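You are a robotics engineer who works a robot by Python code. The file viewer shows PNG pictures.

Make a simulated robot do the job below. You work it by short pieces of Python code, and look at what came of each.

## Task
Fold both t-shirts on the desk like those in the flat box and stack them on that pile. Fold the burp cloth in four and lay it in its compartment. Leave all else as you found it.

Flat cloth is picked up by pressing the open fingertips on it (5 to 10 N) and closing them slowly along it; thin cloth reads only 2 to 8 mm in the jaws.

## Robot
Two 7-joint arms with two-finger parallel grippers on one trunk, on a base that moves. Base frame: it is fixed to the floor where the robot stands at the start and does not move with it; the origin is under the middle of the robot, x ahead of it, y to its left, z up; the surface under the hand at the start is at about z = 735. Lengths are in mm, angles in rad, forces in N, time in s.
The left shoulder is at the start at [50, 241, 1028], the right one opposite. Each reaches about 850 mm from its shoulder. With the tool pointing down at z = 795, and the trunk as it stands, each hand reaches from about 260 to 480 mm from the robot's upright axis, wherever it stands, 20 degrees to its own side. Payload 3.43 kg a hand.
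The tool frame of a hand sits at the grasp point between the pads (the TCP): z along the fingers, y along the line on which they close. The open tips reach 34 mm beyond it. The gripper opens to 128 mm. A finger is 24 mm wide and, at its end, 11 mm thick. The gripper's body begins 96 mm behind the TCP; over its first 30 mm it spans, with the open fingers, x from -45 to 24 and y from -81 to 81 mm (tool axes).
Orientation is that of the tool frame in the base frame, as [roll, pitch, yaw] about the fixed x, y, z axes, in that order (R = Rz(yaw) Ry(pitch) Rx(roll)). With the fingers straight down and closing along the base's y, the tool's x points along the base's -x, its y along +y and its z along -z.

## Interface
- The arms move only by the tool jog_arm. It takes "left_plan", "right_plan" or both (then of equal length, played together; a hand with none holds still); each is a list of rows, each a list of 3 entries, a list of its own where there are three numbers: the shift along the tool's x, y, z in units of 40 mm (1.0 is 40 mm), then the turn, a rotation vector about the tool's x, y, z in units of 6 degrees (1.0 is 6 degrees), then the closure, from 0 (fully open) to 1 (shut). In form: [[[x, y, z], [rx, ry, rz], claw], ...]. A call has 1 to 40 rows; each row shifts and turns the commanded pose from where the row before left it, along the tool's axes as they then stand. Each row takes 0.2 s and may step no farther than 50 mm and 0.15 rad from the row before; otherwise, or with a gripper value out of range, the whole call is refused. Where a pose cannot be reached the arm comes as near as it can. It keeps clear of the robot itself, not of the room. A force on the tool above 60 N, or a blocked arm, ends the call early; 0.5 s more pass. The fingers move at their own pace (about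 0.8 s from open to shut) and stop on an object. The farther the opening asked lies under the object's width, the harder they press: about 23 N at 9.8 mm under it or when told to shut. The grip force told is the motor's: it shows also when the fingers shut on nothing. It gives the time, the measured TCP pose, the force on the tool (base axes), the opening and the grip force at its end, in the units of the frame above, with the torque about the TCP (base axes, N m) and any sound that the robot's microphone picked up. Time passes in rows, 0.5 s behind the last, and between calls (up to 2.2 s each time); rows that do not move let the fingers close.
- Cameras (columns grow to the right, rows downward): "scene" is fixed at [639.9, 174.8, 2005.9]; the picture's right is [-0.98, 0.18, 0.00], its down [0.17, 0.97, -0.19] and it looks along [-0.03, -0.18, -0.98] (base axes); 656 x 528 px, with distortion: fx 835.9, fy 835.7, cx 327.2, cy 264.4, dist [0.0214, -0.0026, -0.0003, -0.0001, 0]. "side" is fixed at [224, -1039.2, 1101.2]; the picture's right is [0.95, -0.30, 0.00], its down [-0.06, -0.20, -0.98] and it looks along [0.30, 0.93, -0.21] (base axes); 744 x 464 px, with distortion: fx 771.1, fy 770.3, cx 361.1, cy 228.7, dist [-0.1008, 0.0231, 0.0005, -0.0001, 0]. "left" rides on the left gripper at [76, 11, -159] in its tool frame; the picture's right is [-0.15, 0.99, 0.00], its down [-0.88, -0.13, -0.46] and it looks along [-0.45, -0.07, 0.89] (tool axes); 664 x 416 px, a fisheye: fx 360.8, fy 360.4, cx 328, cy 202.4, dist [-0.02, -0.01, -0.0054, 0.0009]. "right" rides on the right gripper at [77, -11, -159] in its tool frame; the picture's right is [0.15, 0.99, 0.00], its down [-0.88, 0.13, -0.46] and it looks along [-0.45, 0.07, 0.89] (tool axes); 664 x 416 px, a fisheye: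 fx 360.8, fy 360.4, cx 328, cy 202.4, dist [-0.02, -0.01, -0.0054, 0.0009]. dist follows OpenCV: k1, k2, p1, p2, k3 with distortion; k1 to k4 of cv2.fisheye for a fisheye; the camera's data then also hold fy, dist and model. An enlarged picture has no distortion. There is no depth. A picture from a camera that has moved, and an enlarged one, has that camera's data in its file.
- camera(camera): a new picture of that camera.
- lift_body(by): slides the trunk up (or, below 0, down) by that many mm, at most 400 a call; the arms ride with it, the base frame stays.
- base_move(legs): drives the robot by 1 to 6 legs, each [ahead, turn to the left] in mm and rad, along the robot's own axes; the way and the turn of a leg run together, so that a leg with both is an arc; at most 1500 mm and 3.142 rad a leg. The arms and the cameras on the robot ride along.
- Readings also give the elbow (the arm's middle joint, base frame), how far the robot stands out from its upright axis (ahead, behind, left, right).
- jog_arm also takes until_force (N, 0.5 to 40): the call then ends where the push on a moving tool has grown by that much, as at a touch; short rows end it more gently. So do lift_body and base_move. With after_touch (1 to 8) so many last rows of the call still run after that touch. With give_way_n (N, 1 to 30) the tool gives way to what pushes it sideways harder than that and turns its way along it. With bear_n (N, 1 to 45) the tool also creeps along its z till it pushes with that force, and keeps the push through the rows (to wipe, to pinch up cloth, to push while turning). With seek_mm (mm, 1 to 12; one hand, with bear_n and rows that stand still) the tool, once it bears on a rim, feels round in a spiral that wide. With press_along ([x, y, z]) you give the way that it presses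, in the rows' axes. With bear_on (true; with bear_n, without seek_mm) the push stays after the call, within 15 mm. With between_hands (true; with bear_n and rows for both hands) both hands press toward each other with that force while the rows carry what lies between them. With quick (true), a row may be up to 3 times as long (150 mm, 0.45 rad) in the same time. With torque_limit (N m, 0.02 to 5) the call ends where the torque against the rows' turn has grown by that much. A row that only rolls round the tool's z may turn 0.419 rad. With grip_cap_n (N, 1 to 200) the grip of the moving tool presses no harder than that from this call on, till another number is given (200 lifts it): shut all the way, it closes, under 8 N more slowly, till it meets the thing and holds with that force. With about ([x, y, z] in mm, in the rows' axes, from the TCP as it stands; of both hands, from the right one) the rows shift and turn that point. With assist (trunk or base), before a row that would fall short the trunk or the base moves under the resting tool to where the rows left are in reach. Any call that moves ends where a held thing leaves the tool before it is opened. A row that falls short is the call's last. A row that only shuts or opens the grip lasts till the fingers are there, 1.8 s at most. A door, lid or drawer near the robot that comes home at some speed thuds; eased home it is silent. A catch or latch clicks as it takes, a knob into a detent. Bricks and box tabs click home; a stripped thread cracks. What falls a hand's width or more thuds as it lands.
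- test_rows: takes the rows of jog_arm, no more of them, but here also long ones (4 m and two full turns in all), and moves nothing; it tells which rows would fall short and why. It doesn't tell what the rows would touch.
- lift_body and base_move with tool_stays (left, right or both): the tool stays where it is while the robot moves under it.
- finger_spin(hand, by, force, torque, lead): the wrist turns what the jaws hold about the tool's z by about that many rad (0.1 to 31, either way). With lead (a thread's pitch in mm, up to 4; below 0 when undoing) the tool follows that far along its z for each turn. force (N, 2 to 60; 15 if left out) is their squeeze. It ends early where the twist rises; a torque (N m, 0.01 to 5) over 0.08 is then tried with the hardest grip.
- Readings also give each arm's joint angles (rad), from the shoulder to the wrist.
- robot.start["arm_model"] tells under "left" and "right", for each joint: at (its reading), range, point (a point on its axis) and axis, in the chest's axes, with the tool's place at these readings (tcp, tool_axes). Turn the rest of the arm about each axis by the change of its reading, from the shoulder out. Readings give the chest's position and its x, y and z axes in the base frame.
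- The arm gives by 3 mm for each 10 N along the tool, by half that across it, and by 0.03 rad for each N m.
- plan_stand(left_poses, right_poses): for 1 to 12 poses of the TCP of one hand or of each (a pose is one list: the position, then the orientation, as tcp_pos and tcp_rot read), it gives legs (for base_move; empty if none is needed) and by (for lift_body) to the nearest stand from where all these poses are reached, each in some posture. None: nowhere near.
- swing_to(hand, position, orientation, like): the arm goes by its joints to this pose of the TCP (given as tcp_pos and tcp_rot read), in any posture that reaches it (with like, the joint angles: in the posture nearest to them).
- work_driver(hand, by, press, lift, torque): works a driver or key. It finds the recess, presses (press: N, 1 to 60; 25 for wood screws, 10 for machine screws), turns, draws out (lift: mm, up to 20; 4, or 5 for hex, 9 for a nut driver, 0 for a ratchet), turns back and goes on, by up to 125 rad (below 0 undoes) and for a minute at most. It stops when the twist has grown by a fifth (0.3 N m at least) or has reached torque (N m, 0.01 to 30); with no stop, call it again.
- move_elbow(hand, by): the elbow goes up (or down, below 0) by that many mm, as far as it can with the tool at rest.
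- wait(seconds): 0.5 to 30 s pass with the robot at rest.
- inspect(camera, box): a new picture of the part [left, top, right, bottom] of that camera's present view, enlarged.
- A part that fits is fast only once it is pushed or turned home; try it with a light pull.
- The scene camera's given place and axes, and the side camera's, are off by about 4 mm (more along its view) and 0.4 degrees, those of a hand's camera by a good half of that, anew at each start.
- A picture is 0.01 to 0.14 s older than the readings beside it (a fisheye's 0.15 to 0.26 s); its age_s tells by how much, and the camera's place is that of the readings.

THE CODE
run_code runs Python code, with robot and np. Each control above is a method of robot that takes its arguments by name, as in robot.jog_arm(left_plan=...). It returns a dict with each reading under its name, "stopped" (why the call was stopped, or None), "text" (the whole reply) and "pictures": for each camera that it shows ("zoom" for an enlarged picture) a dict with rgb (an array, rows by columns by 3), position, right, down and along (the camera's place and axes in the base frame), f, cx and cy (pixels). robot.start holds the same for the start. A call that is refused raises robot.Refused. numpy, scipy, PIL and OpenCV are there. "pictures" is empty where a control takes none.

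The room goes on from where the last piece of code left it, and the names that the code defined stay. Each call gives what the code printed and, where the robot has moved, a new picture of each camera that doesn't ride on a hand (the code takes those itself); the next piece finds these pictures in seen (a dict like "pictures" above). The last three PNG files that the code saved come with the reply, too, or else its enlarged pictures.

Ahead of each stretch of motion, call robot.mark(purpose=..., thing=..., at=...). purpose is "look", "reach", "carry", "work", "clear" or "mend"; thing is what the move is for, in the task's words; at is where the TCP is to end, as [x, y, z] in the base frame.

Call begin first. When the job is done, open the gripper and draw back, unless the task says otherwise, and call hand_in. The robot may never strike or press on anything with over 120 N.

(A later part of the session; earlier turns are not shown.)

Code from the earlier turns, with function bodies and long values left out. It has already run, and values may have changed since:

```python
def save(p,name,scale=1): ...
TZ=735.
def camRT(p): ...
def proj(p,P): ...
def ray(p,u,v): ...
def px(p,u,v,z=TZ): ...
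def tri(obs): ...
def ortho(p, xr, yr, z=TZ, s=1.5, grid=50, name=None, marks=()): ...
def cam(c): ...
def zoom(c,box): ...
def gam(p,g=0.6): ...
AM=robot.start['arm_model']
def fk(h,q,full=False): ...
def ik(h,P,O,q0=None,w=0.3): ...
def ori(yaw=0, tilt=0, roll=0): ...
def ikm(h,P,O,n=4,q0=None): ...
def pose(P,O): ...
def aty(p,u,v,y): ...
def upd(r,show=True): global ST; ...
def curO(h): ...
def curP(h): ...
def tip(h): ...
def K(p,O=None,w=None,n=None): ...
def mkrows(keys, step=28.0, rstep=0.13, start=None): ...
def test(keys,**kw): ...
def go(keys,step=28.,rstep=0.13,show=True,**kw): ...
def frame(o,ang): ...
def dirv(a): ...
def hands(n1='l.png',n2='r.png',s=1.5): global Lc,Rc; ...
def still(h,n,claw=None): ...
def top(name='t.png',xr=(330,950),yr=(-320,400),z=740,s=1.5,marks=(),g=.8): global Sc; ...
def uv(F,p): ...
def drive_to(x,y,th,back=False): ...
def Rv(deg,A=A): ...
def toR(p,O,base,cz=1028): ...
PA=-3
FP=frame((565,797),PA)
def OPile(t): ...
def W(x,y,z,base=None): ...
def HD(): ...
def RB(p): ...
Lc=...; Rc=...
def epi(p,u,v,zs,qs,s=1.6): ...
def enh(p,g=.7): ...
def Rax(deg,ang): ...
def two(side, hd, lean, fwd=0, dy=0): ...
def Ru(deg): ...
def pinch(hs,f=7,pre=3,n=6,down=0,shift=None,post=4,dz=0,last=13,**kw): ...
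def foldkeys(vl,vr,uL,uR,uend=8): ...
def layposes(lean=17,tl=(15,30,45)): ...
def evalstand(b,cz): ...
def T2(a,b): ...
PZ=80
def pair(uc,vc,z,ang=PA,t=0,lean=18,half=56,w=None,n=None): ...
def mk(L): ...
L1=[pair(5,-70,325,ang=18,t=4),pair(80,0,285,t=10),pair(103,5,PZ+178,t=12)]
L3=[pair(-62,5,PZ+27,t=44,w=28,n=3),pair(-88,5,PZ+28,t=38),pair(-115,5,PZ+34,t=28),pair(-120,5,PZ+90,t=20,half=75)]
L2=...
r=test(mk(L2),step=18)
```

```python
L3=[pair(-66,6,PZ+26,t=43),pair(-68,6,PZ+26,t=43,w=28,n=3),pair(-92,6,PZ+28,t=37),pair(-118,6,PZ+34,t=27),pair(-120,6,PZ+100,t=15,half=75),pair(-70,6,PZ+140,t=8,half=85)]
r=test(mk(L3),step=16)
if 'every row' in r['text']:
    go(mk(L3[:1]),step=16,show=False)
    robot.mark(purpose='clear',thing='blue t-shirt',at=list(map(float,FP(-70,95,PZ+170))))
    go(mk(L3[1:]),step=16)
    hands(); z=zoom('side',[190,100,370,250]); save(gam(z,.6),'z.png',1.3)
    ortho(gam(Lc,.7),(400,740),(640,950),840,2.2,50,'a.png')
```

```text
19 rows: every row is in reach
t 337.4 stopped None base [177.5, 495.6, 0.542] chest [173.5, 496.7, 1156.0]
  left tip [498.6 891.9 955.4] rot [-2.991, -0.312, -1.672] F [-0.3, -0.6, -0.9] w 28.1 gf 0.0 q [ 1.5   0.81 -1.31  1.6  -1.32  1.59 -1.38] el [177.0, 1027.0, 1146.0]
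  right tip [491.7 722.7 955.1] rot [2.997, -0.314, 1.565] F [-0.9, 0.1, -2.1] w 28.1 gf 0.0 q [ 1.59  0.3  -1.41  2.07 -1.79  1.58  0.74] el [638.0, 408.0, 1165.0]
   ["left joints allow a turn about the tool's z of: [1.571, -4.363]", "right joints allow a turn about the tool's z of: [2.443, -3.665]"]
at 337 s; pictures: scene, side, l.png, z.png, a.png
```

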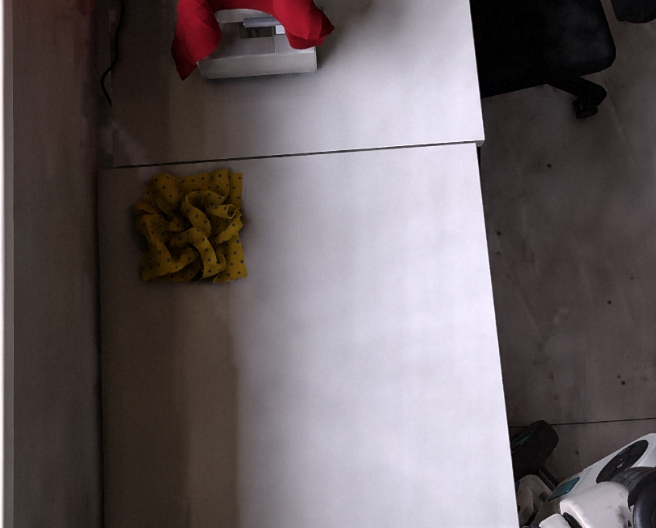

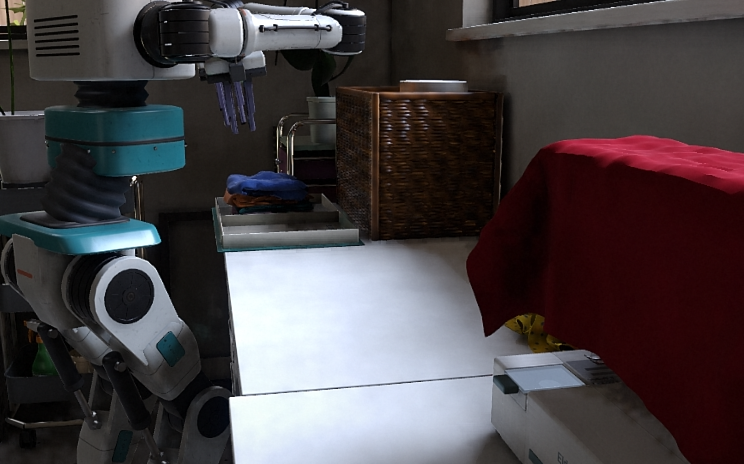

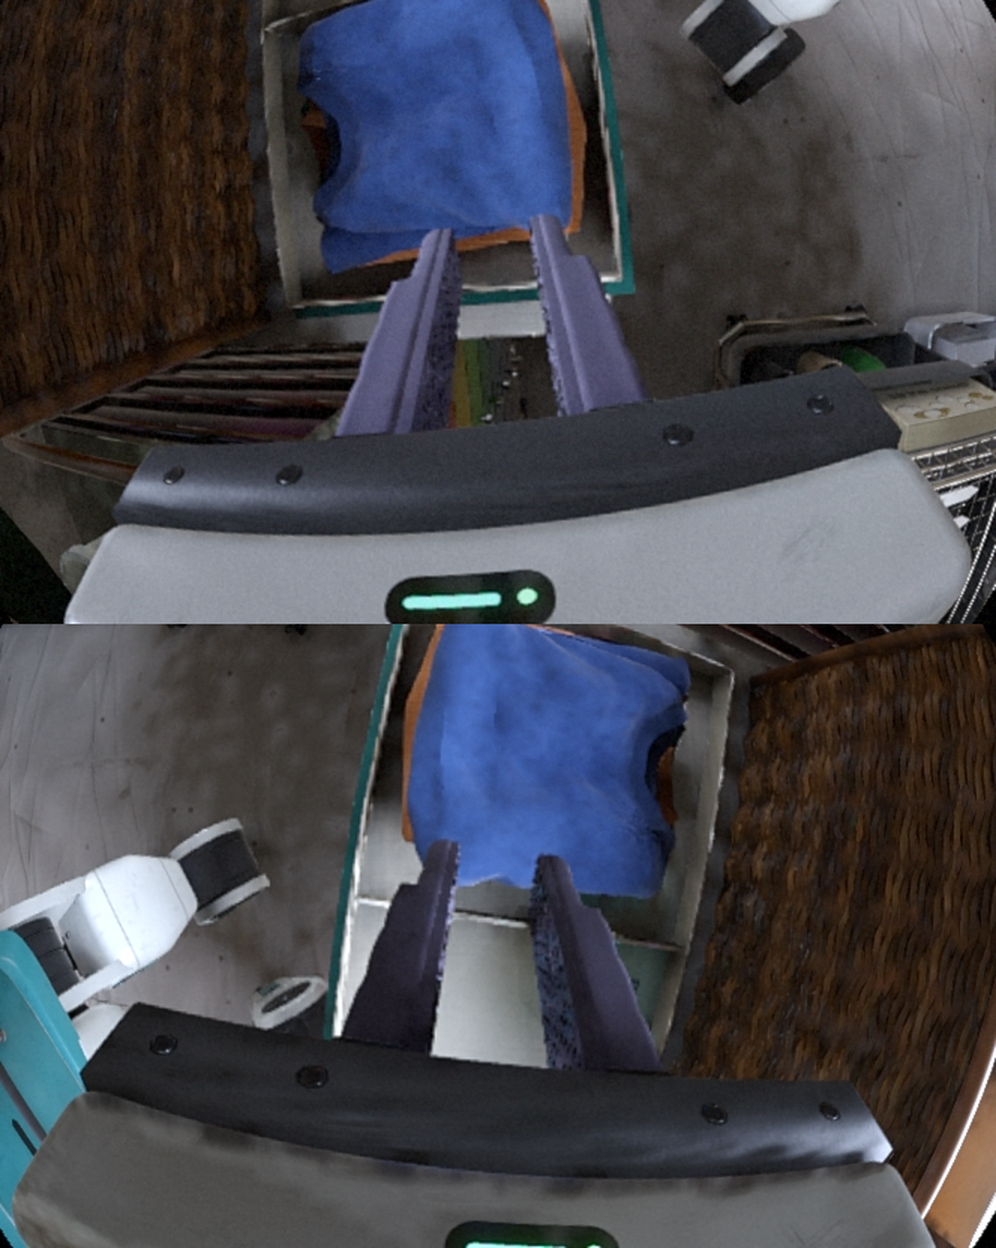

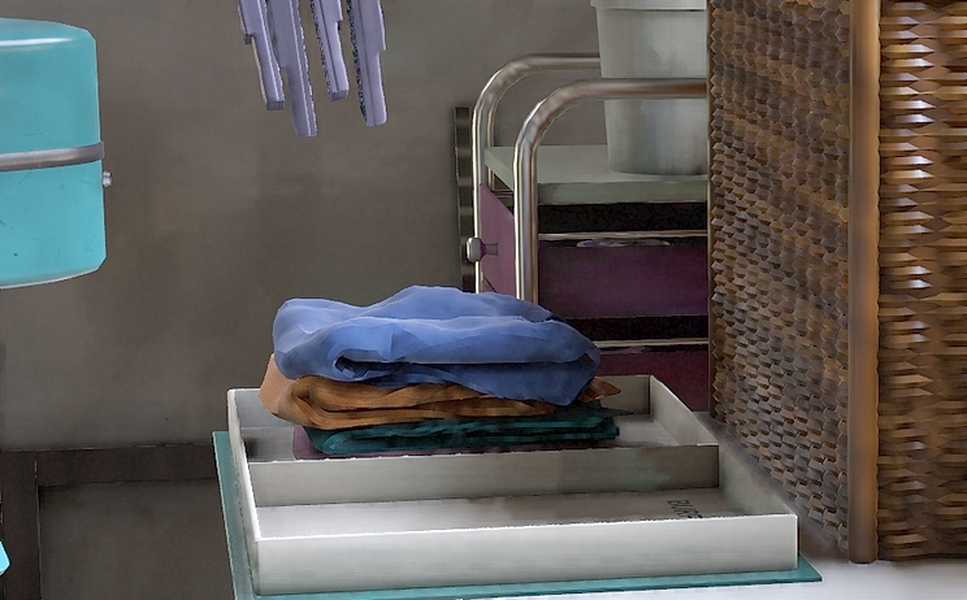

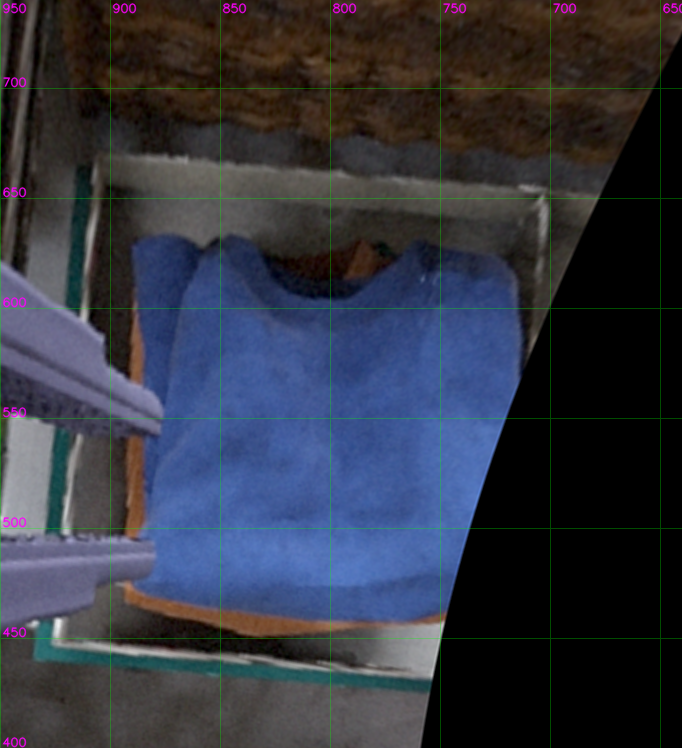

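```python
L4=[pair(-12,2,132,t=0,lean=25,half=56,w=118),pair(-12,2,78,lean=25,half=54,n=4),pair(-12,2,78,lean=25,half=54,n=1),pair(-12,2,126,lean=25,half=50,w=118),
    pair(-10,2,126,lean=28,half=40,w=42,n=4),pair(-10,2,78,lean=28,half=38,n=4),pair(-10,2,78,lean=28,half=38,n=1),pair(-15,2,130,lean=25,half=50),pair(-40,0,230,lean=18,half=85)]
r=test(mk(L4),step=24)
if 'every row' in r['text']:
    robot.mark(purpose='work',thing='blue t-shirt, pat flat on the pile',at=list(map(float,FP(-12,68,109))))
    go(mk(L4),step=24)
    hands(); z=zoom('side',[190,100,370,250]); save(gam(z,.6),'z.png',1.3)
    ortho(gam(Lc,.7),(400,740),(640,950),830,2.2,50,'a.png')
```

```text
30 rows: every row is in reach
t 343.9 stopped None base [177.5, 495.6, 0.542] chest [173.8, 496.6, 1159.4]
  left tip [529.3 884.1 964.3] rot [3.14, -0.311, -1.62] F [0.9, 0.4, -1.6] w 42.3 gf 0.0 q [ 1.56  0.59 -1.35  1.33 -1.32  1.73 -1.38] el [241.0, 1001.0, 1161.0]
  right tip [520.6 713.8 964.1] rot [-3.14, -0.311, 1.518] F [-1.3, -0.8, -1.9] w 41.6 gf 0.1 q [ 1.56  0.44 -1.35  1.99 -1.66  1.51  0.57] el [647.0, 368.0, 1161.0]
   ["left joints allow a turn about the tool's z of: [1.571, -4.538]", "right joints allow a turn about the tool's z of: [2.443, -3.491]"]
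at 344 s; pictures: scene, side, l.png, z.png, a.png
```

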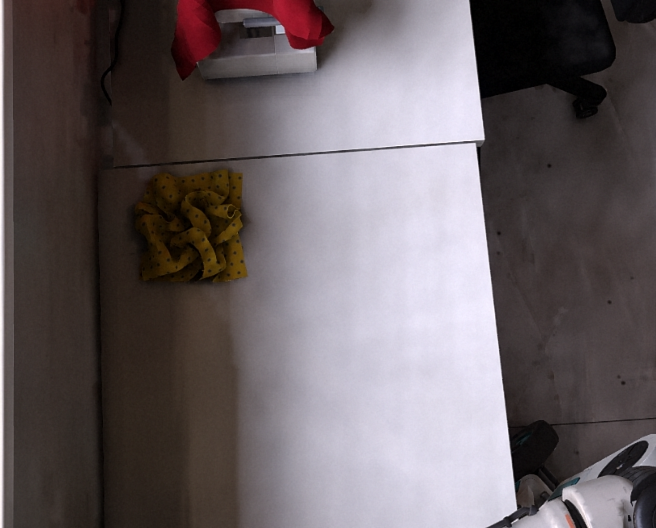

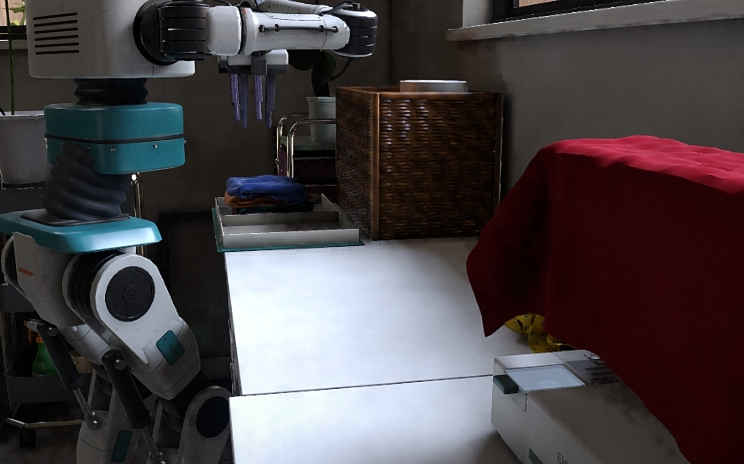

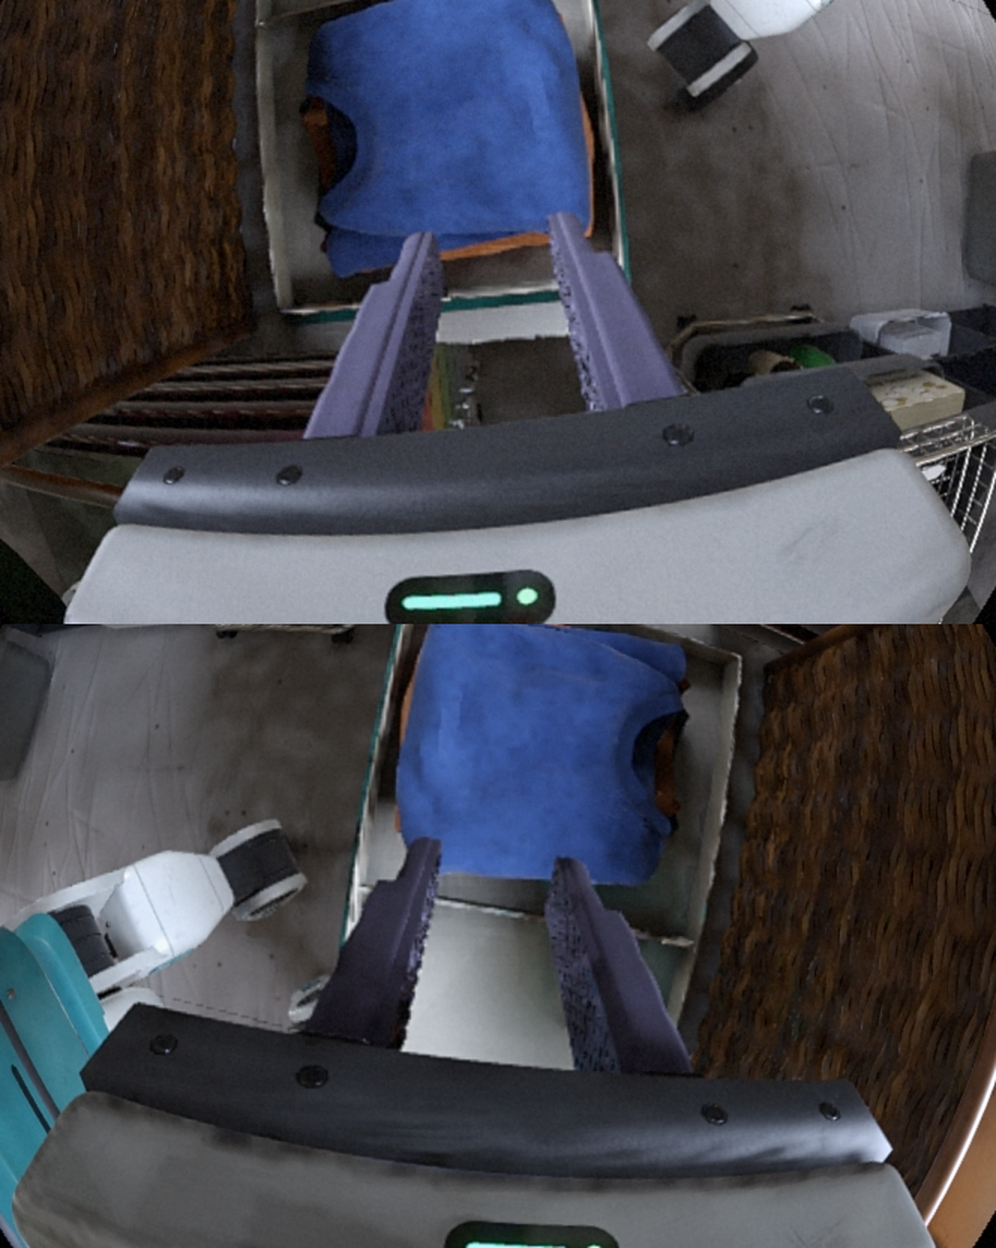

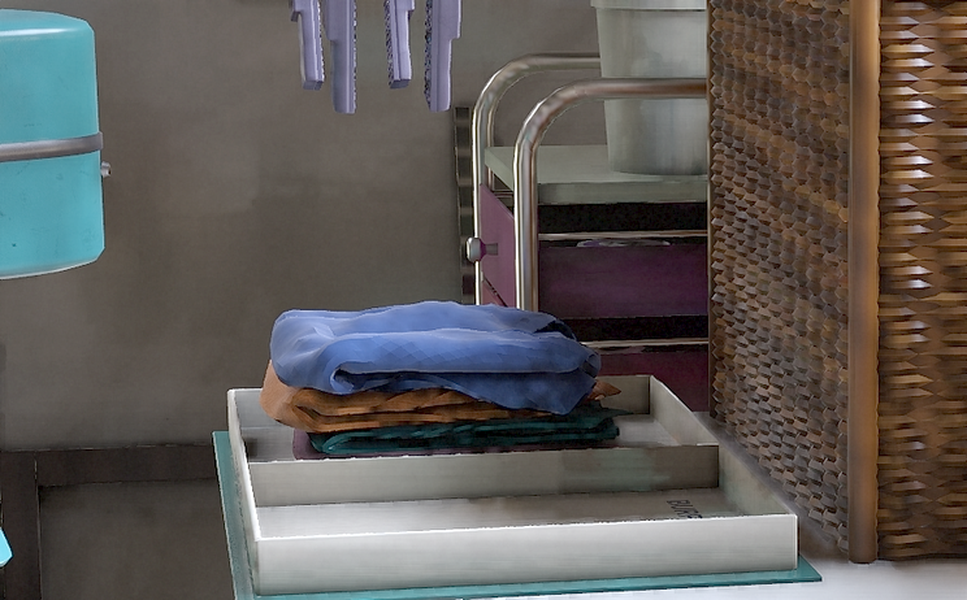

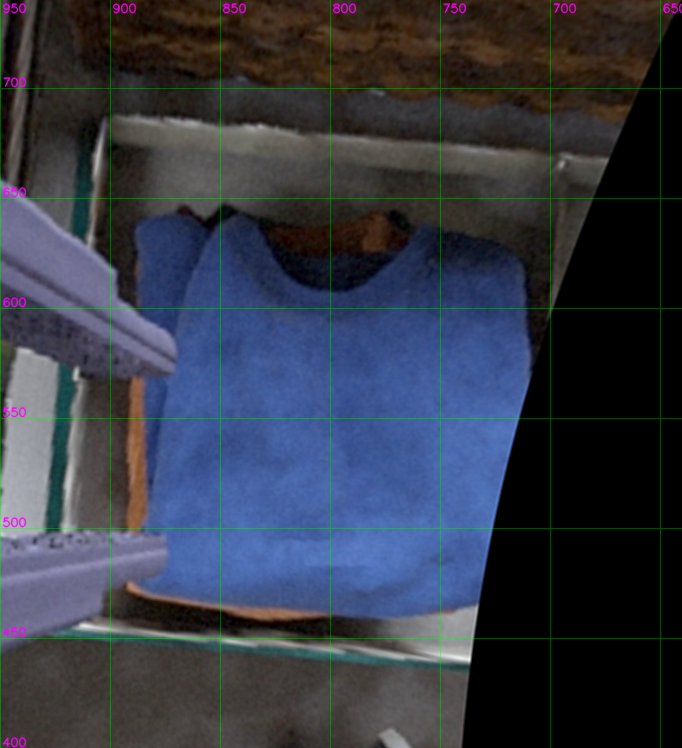

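```python
z=zoom('scene',[122,160,262,295]); Zc=z
ortho(gam(z,.55),(690,905),(-270,-45),737,4.4,25,'a.png')
save(gam(z,.5),'z.png',1.6)
ortho(gam(Rc,.7),(380,740),(430,760),770,2.2,50,'b.png')
```

```text
at 344 s; pictures: a.png, z.png, b.png
```

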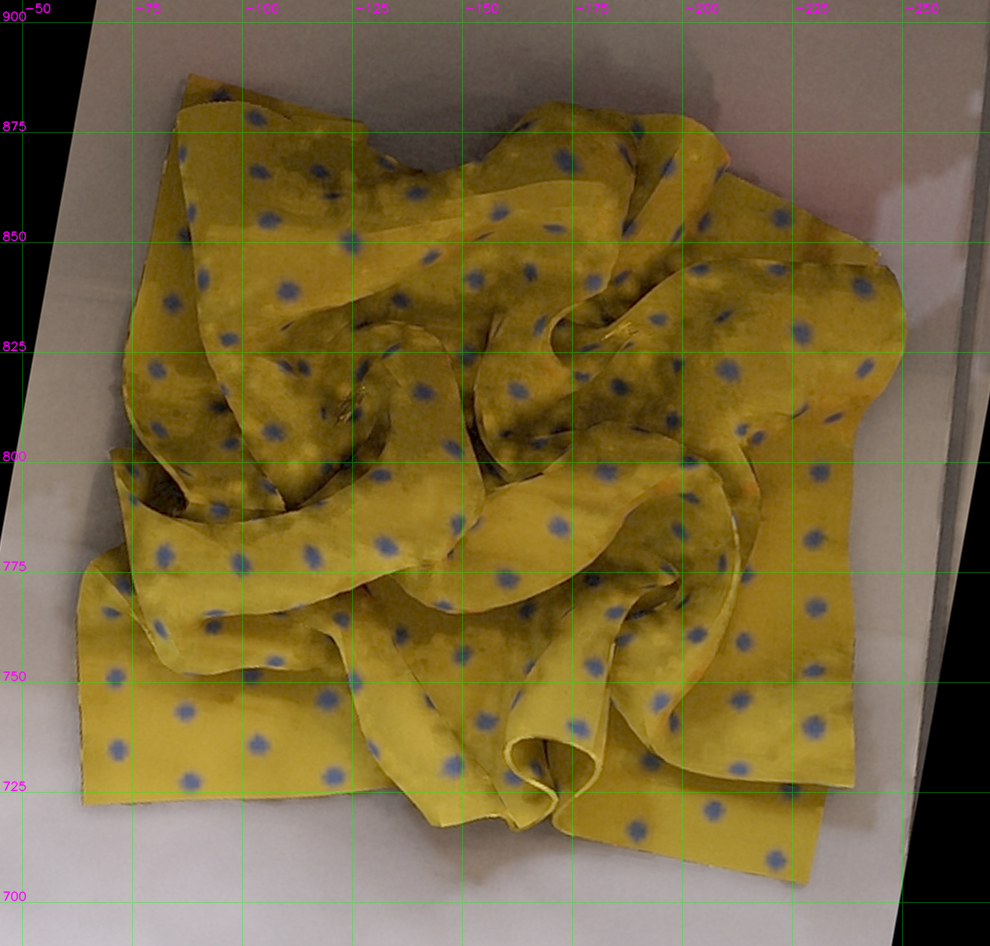

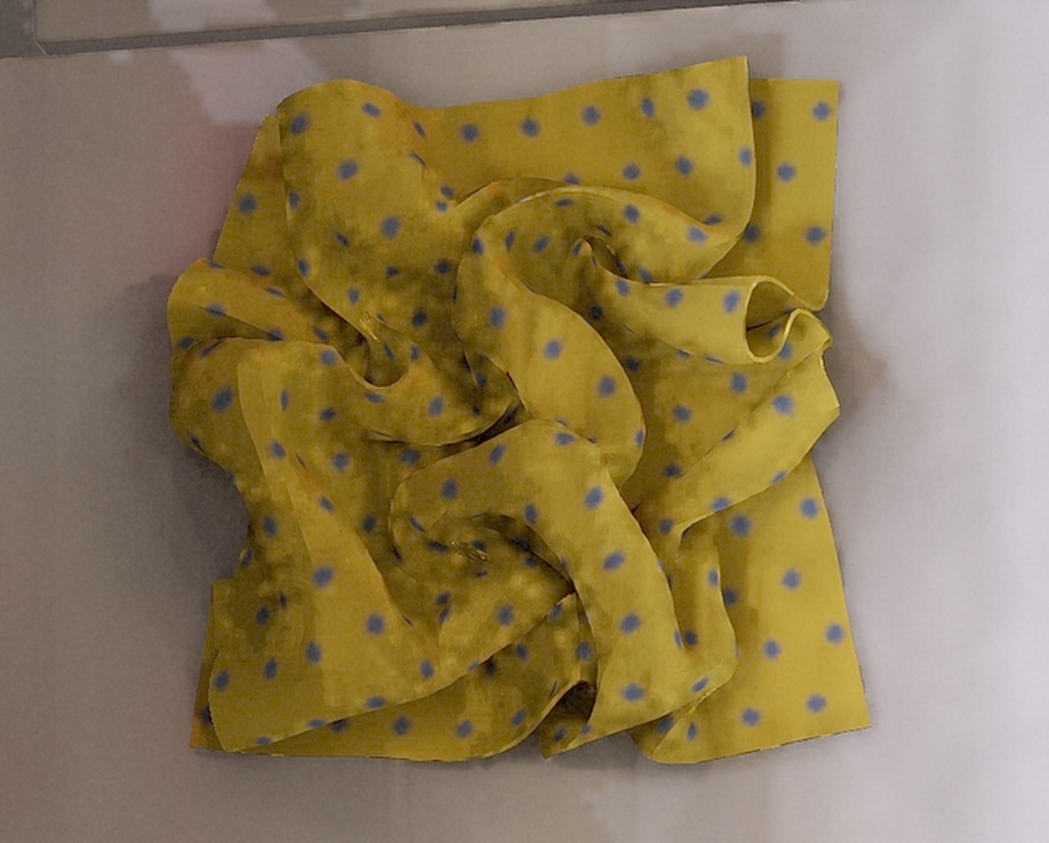

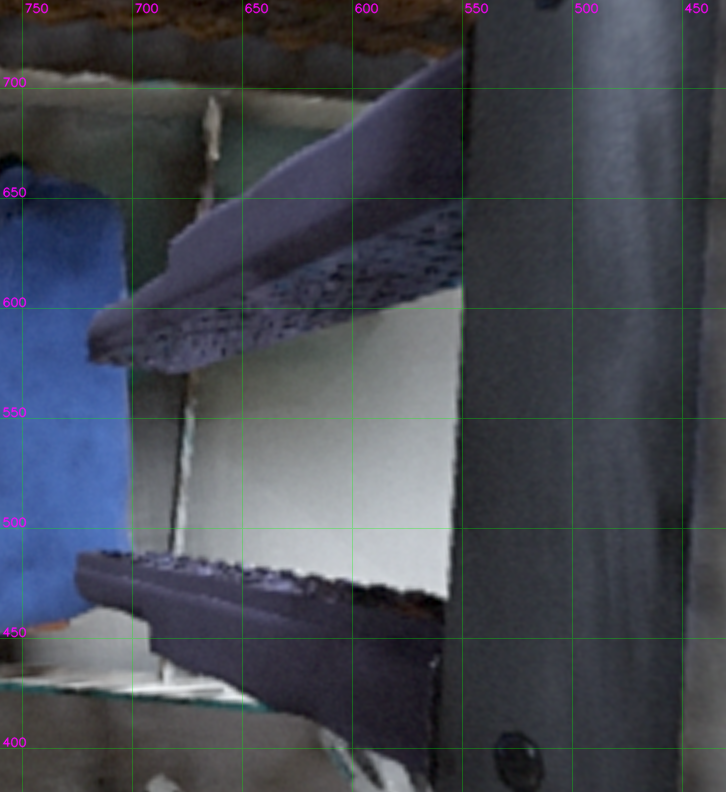

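```python
CL=np.array([728,-69,TZ]); CR=np.array([710,-233,TZ])
def chk(h,p,O,b,cz):
    q=np.array(AM[h]['at']); P,Or=toR(p,O,b,cz); q,e=ik(h,P,Or,q); return round(float(e),1),round(float(q[3]),2)
for b in [(165,130,-20),(165,130,-28),(170,100,-22),(175,110,-28)]:
    bb=(b[0],b[1],np.radians(b[2]))
    for cz in (1028,1090,1159):
        print(b,cz,[(t,chk('left',CL+[14,-8,2],ori(0,t),bb,cz),chk('right',CR+[14,8,2],ori(-12,t),bb,cz)) for t in (0,8,16)])
```

```text
(165, 130, -20) 1028 [(0, (0.3, 0.14), (0.0, 0.42)), (8, (0.0, 0.72), (0.0, 0.89)), (16, (0.0, 0.96), (0.0, 1.17))]
(165, 130, -20) 1090 [(0, (3.7, 0.13), (0.6, 0.28)), (8, (0.0, 0.65), (0.0, 0.84)), (16, (0.0, 0.9), (0.0, 1.12))]
(165, 130, -20) 1159 [(0, (12.3, 0.13), (9.0, 0.26)), (8, (0.0, 0.43), (0.0, 0.69)), (16, (0.0, 0.75), (0.0, 1.0))]
(165, 130, -28) 1028 [(0, (0.0, 0.8), (19.2, 0.26)), (8, (0.0, 1.03), (0.0, 0.48)), (16, (0.0, 1.2), (0.0, 0.91))]
(165, 130, -28) 1090 [(0, (0.0, 0.74), (22.5, 0.25)), (8, (0.0, 0.98), (0.0, 0.35)), (16, (0.0, 1.15), (0.0, 0.85))]
(165, 130, -28) 1159 [(0, (0.0, 0.56), (31.0, 0.23)), (8, (0.0, 0.85), (7.4, 0.25)), (16, (0.0, 1.03), (0.0, 0.69))]
(170, 100, -22) 1028 [(0, (0.0, 0.78), (0.0, 0.44)), (8, (0.0, 1.02), (0.0, 0.9)), (16, (0.0, 1.2), (0.0, 1.17))]
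(170, 100, -22) 1090 [(0, (0.0, 0.72), (0.0, 0.29)), (8, (0.0, 0.97), (0.0, 0.85)), (16, (0.0, 1.15), (0.0, 1.12))]
(170, 100, -22) 1159 [(0, (0.0, 0.54), (7.5, 0.18)), (8, (0.0, 0.85), (0.0, 0.7)), (16, (0.0, 1.03), (0.0, 1.01))]
(175, 110, -28) 1028 [(0, (0.0, 0.98), (10.1, 0.22)), (8, (0.0, 1.18), (0.0, 0.68)), (16, (0.0, 1.33), (0.0, 1.02))]
(175, 110, -28) 1090 [(0, (0.0, 0.94), (13.4, 0.21)), (8, (0.0, 1.13), (0.0, 0.6)), (16, (0.0, 1.28), (0.0, 0.96))]
(175, 110, -28) 1159 [(0, (0.0, 0.81), (22.0, 0.2)), (8, (0.0, 1.02), (0.0, 0.33)), (16, (0.0, 1.18), (0.0, 0.82))]
at 344 s; pictures: none, as the robot has not moved
```

```python
robot.mark(purpose='reach',thing='near corners of the burp cloth',at=[735,-78,772])
r=upd(robot.base_move(legs=[[0,float(np.radians(58))],[-386,0],[0,float(np.radians(-108))]]))
if not r['stopped']:
    upd(robot.lift_body(by=-80))
hands()
```

```text
t 353.5 stopped None base [170.3, 114.4, -0.319] chest [169.8, 116.4, 1159.1]
  left tip [695.4  96.7 964.8] rot [3.14, -0.311, -2.485] F [-0.1, -0.7, -1.5] w 42.3 gf 0.1 q [ 1.56  0.59 -1.35  1.32 -1.32  1.73 -1.38] el [598.0, 392.0, 1161.0]
  right tip [559.9  -7.2 964.2] rot [-3.14, -0.311, 0.644] F [-1.1, -0.5, -1.1] w 41.6 gf 0.0 q [ 1.56  0.44 -1.35  1.99 -1.66  1.51  0.58] el [378.0, -328.0, 1160.9]
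t 355.0 stopped None base [170.3, 114.4, -0.319] chest [169.5, 116.2, 1080.8]
  left tip [694.9  96.3 885.5] rot [3.14, -0.311, -2.487] F [0.5, -0.8, -1.0] w 42.3 gf 0.0 q [ 1.56  0.59 -1.34  1.33 -1.32  1.73 -1.38] el [598.0, 392.0, 1081.0]
  right tip [559.8  -7.4 885. ] rot [-3.14, -0.311, 0.644] F [-2.0, 0.7, 0.1] w 41.6 gf 0.1 q [ 1.56  0.44 -1.35  1.99 -1.66  1.51  0.58] el [378.0, -328.0, 1081.0]
at 355 s; pictures: scene, side, l.png
```

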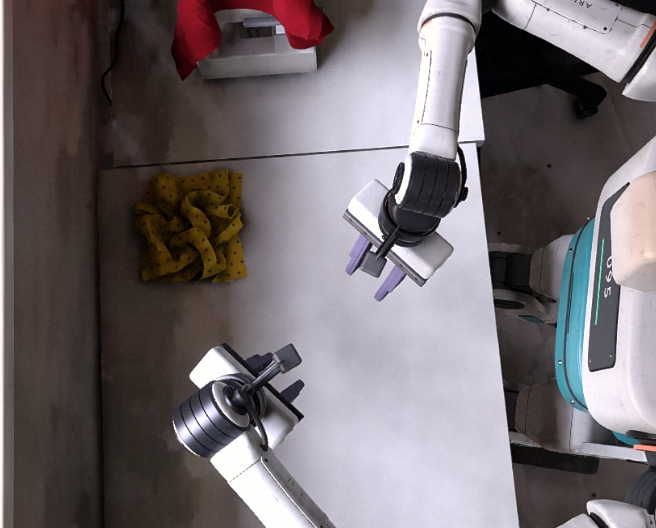

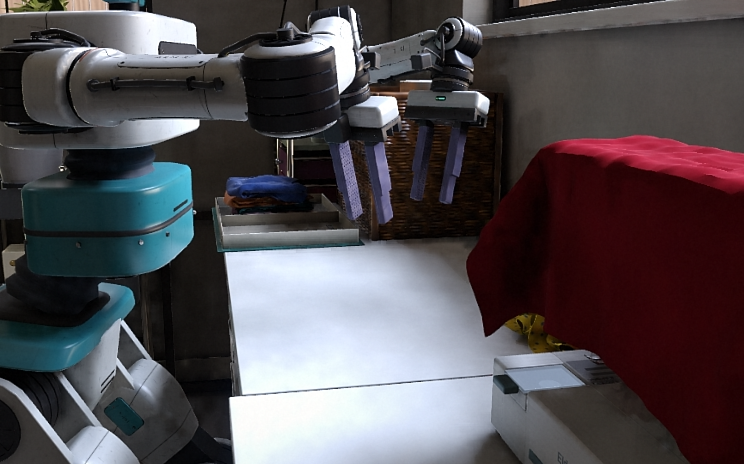

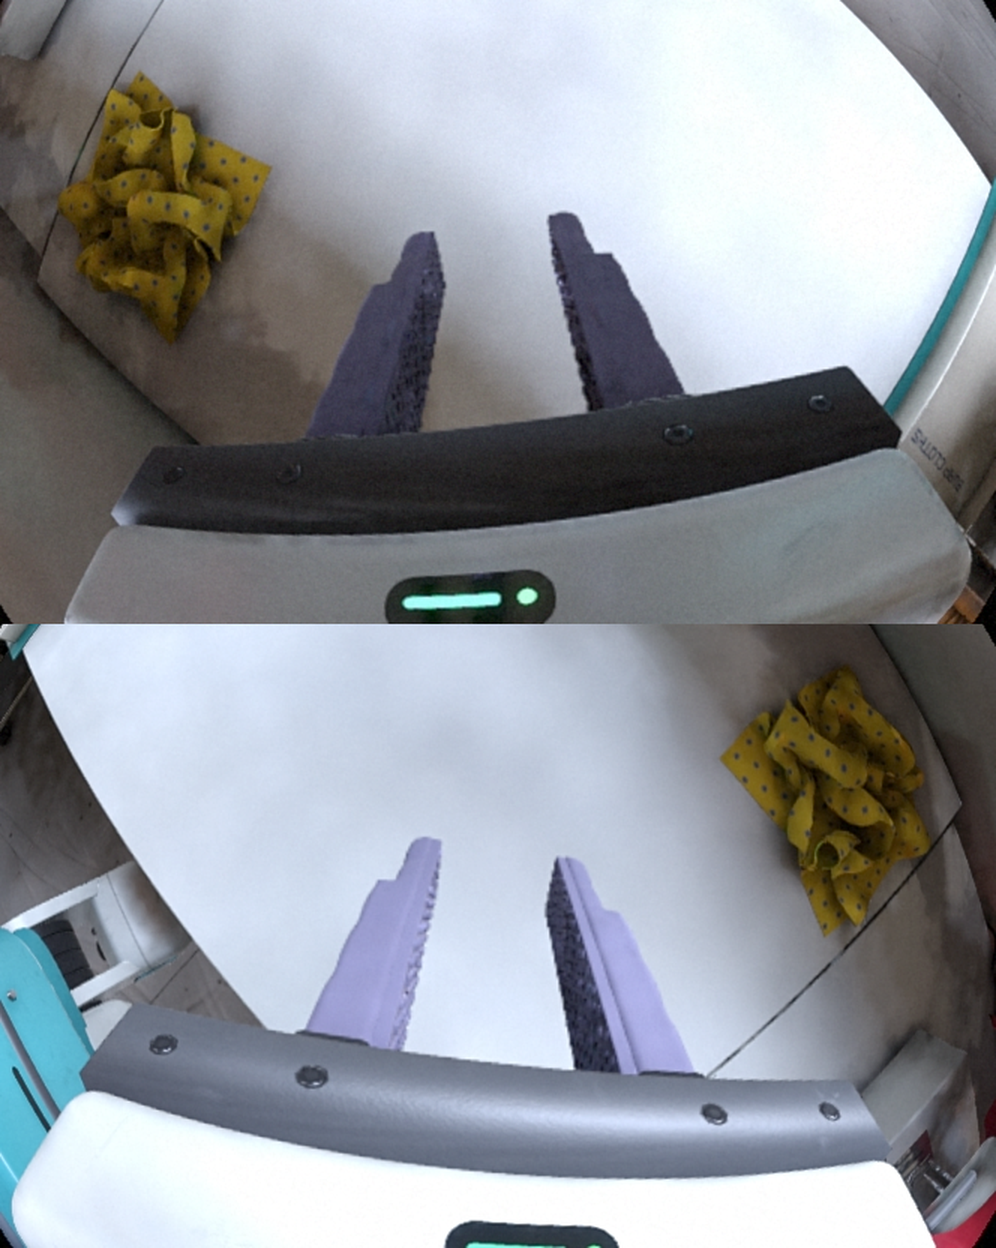

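```python
print(px(Lc,270/1.5,168/1.5,737),px(Rc,721/1.5,134/1.5,737)); print(px(Lc,139/1.5,71/1.5,737),px(Rc,826/1.5,312/1.5,737))
print(T2((108,91),(857,925)))
CL=(px(Lc,270/1.5,168/1.5,737)+px(Rc,721/1.5,134/1.5,737))/2; CR=(px(Lc,139/1.5,71/1.5,737)+px(Rc,826/1.5,312/1.5,737))/2
CL[2]=CR[2]=TZ
FL=frame(CL,2); FR=frame(CR,-12)
OLc=ori(2,8); ORc=ori(-12,8)
ks={'left':[K(FL(-10,10,75),OLc,42),K(FL(14,-9,13))],'right':[K(FR(-70,0,120),ori(-40,4),42),K(FR(-15,-25,70),ORc)]}
r=test(ks,step=25)
if 'every row' in r['text']:
    go(ks,step=25); hands()
```

```text
[728.27707609 -72.84857757 737.        ] [734.31452572 -73.57026251 737.        ]
[ 710.54821255 -237.07794131  737.        ] [ 716.13566631 -240.38268951  737.        ]
(array([ 733.90073694, -239.53063477,  762.26272999]), [np.float64(0.4922500868057396), np.float64(0.49225008680565036)])
19 rows: every row is in reach
t 359.3 stopped None base [170.3, 114.4, -0.319] chest [169.8, 116.2, 1080.8]
  left tip [746.5 -80.5 746.6] rot [3.136, 0.138, -3.107] F [-0.2, -1.0, -1.8] w 42.3 gf 0.3 q [ 1.46 -0.12 -1.61  0.67 -1.75  1.42 -1.96] el [563.0, 177.0, 1046.0]
  right tip [ 692.8 -260.5  803.5] rot [-3.14, 0.136, 2.932] F [-1.7, -0.3, -0.7] w 41.6 gf 0.0 q [ 1.5   0.48 -1.48  1.17 -1.73  1.49 -2.58] el [369.0, -338.0, 1063.0]
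   ["left joints allow a turn about the tool's z of: [1.047, -5.061]", "right joints allow a turn about the tool's z of: [5.585, -0.349]"]
at 359 s; pictures: scene, side, l.png
```

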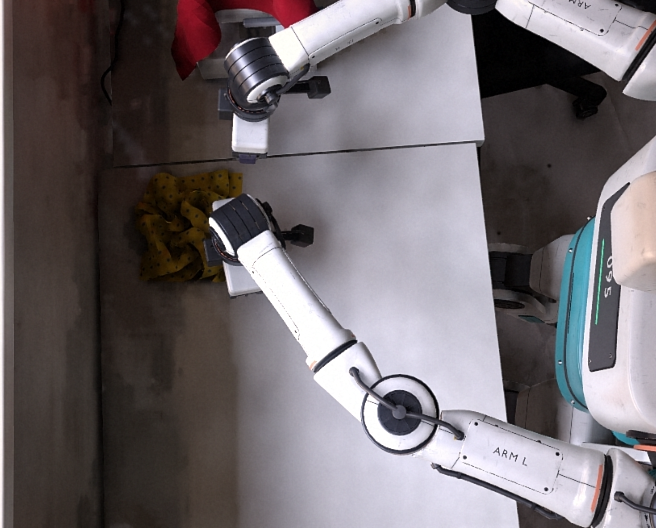

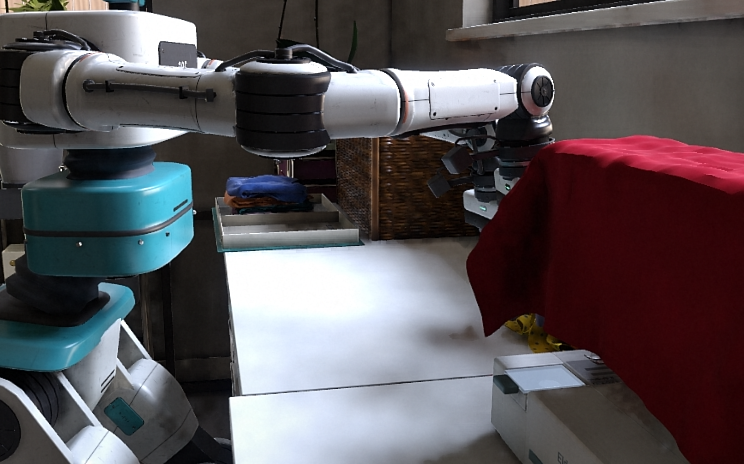

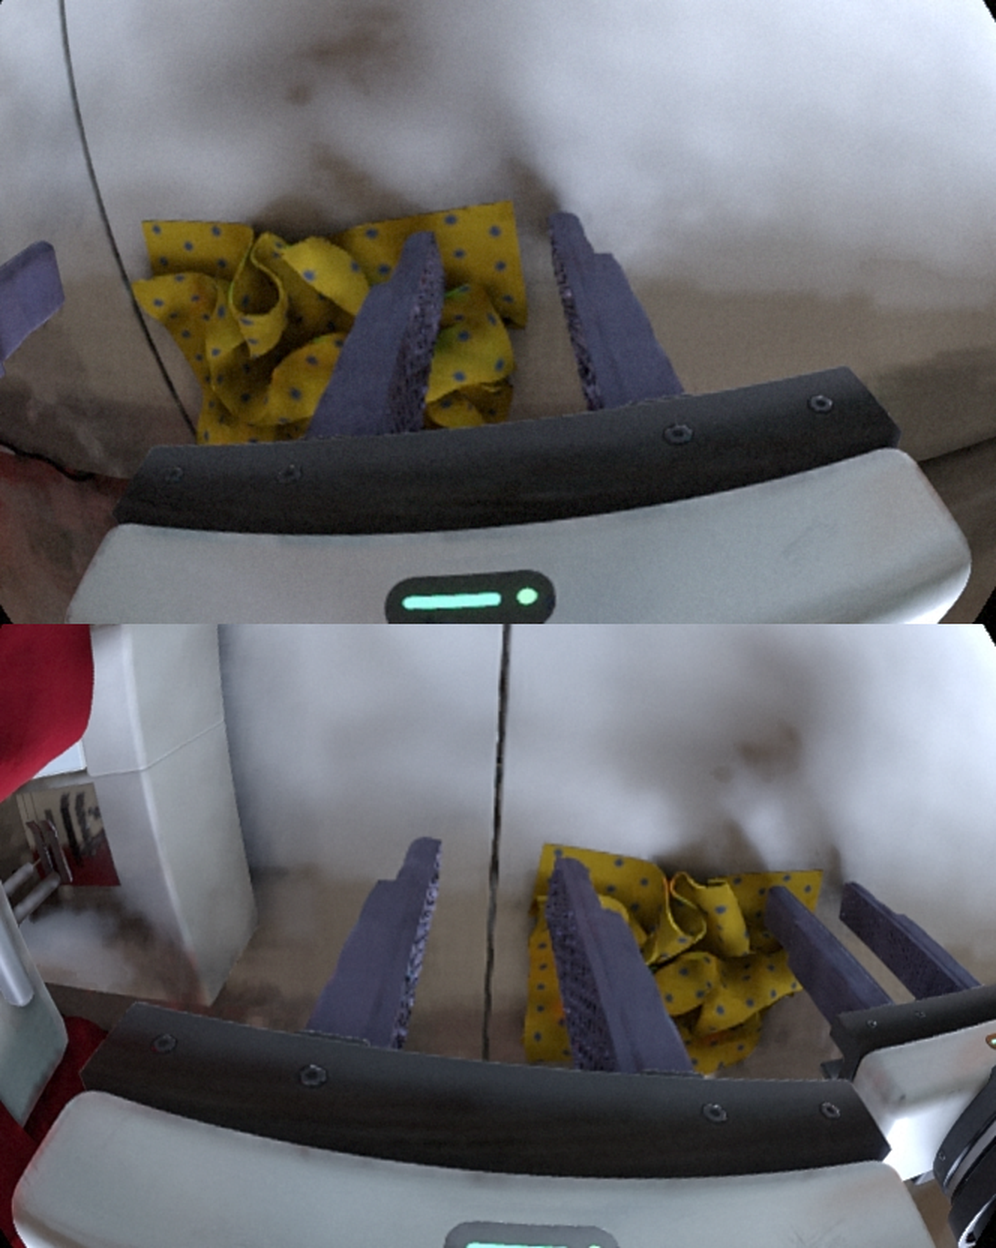

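```python
print(px(Rc,545/1.5,(843-624)/1.5,737),px(Lc,143/1.5,221/1.5,737),px(Lc,513/1.5,201/1.5,737))
pinch(['left'],f=7,down=7,shift={'left':-13},dz=0)
hands()
```

```text
[ 710.76826029 -236.52348021  737.        ] [ 710.04898578 -233.40248519  737.        ] [727.55962433 -70.4455672  737.        ]
t 362.7 stopped None base [170.3, 114.4, -0.319] chest [169.1, 116.5, 1080.8]
  left tip [748.9 -92.8 738.1] rot [3.138, 0.14, -3.112] F [-0.2, 2.2, 7.0] w 2.5 gf 23.3 q [ 1.44 -0.22 -1.61  0.51 -1.74  1.39 -2.04] el [547.0, 154.0, 1041.0]
  right tip [ 692.5 -259.9  804.5] rot [-3.14, 0.138, 2.932] F [-1.4, -0.7, -1.1] w 41.6 gf 0.2 q [ 1.5   0.48 -1.48  1.17 -1.73  1.49 -2.57] el [369.0, -338.0, 1063.0]
   ["left joints allow a turn about the tool's z of: [0.873, -5.061]"]
at 363 s; pictures: scene, side, l.png
```

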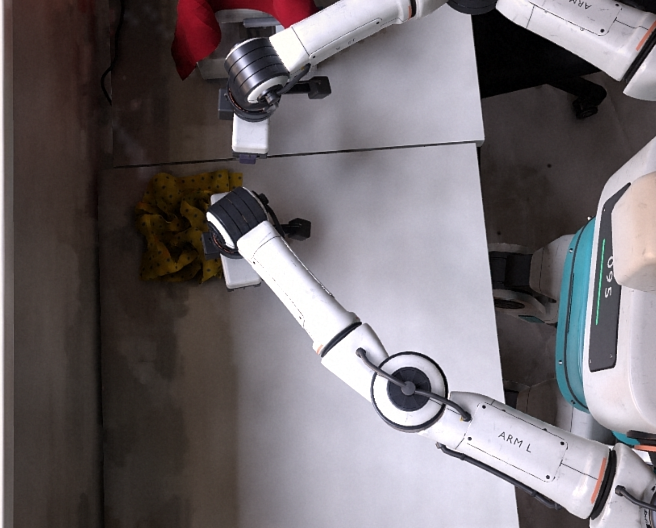

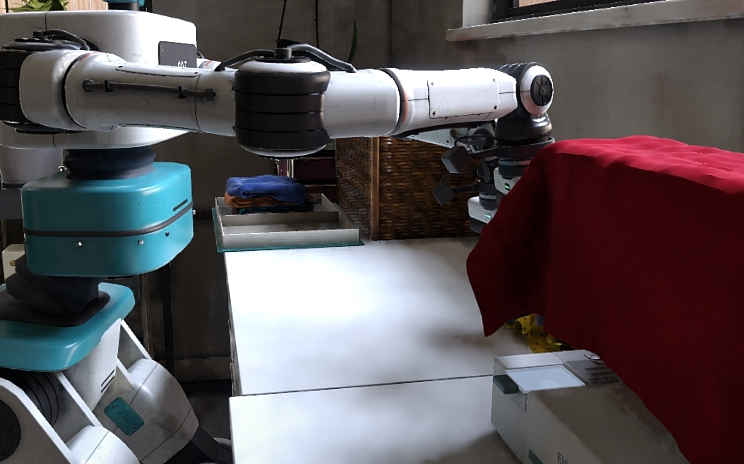

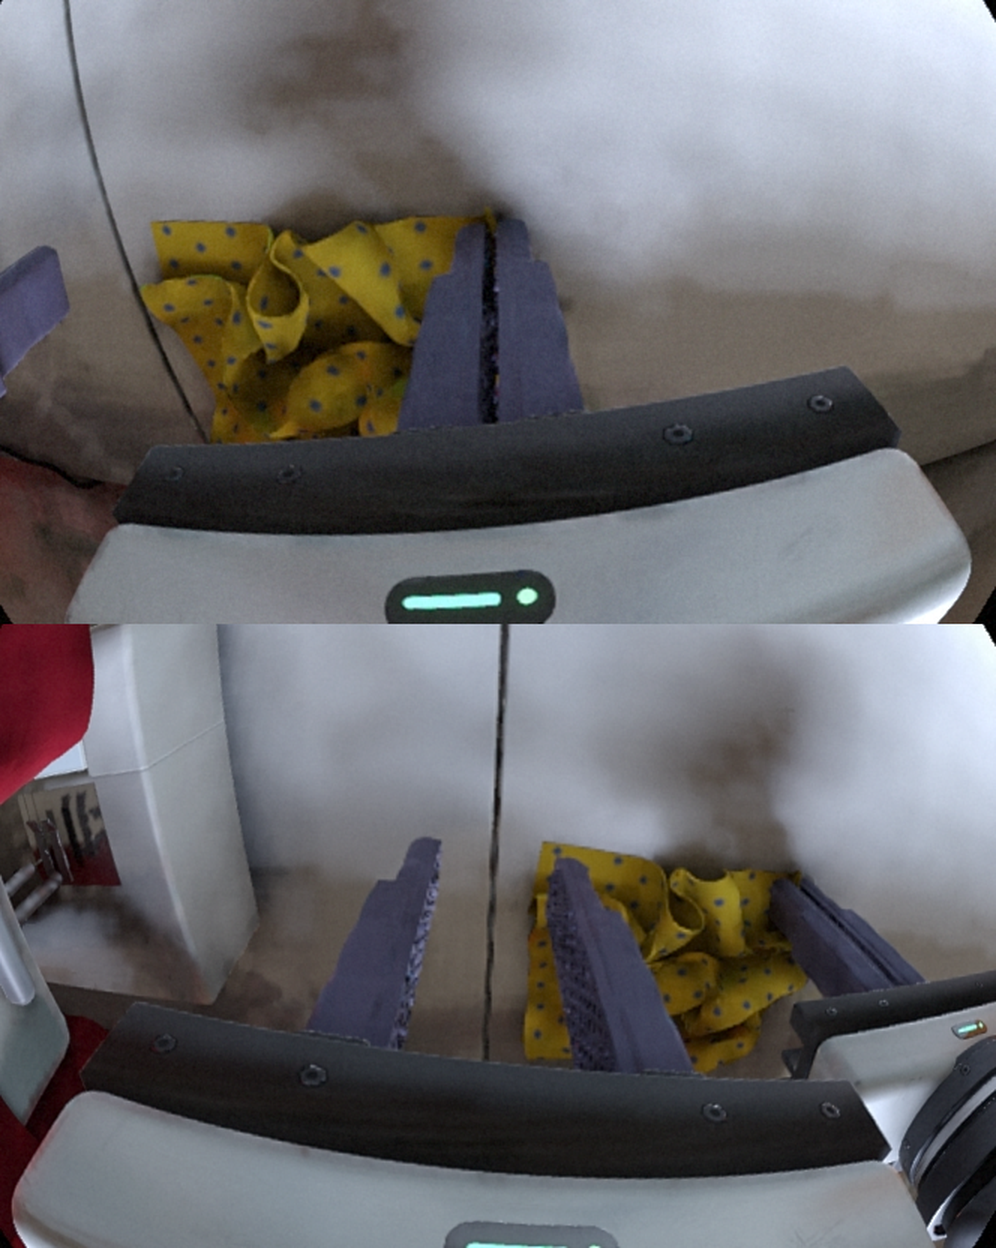

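```python
CR=px(Rc,543/1.5,(841-624)/1.5,737); CR[2]=TZ; FR=frame(CR,-11)
print(CR,[uv(FR,px(Rc,u/1.5,(v-624)/1.5,735)) for u,v in [(497,800),(494,870),(490,950)]], uv(FR,px(Rc,650/1.5,(862-624)/1.5,737)))
OL3=Rax(-20,-88)@OLc
ks={'left':[K([745,-82,TZ+20],Rax(-14,-88)@OLc),K([742,-74,TZ+24],OL3)],'right':[K(FR(2,6,42),ori(-11,9),34),K(FR(13,12,12))]}
r=test(ks,step=18)
if 'every row' in r['text']:
    go(ks,step=18); hands()
```

```text
[ 709.7277723  -236.92013556  735.        ] [array([-18.1, -26. ]), array([ 21.4, -22.3]), array([ 74.3, -17.8])] [ 2.9 58.6]
5 rows: every row is in reach
t 364.2 stopped None base [170.3, 114.4, -0.319] chest [169.6, 116.0, 1080.8]
  left tip [741.2 -75.3 754.3] rot [-2.787, 0.133, -3.054] F [1.5, -0.4, -0.9] w 2.8 gf 22.9 q [ 1.4   0.28 -1.54  1.25 -1.79  1.13 -1.77] el [598.0, 297.0, 1029.0]
  right tip [ 725.2 -227.6  747. ] rot [-3.14, 0.159, 2.95] F [-0.3, -0.9, -0.6] w 33.6 gf 0.0 q [ 1.42  0.33 -1.51  1.   -1.78  1.37 -2.6 ] el [395.0, -301.0, 1037.0]
   ["left joints allow a turn about the tool's z of: [1.222, -4.887]", "right joints allow a turn about the tool's z of: [5.76, -0.349]"]
  !! left off by [-0.8 -1.3 -4.7]
at 364 s; pictures: scene, side, l.png
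```

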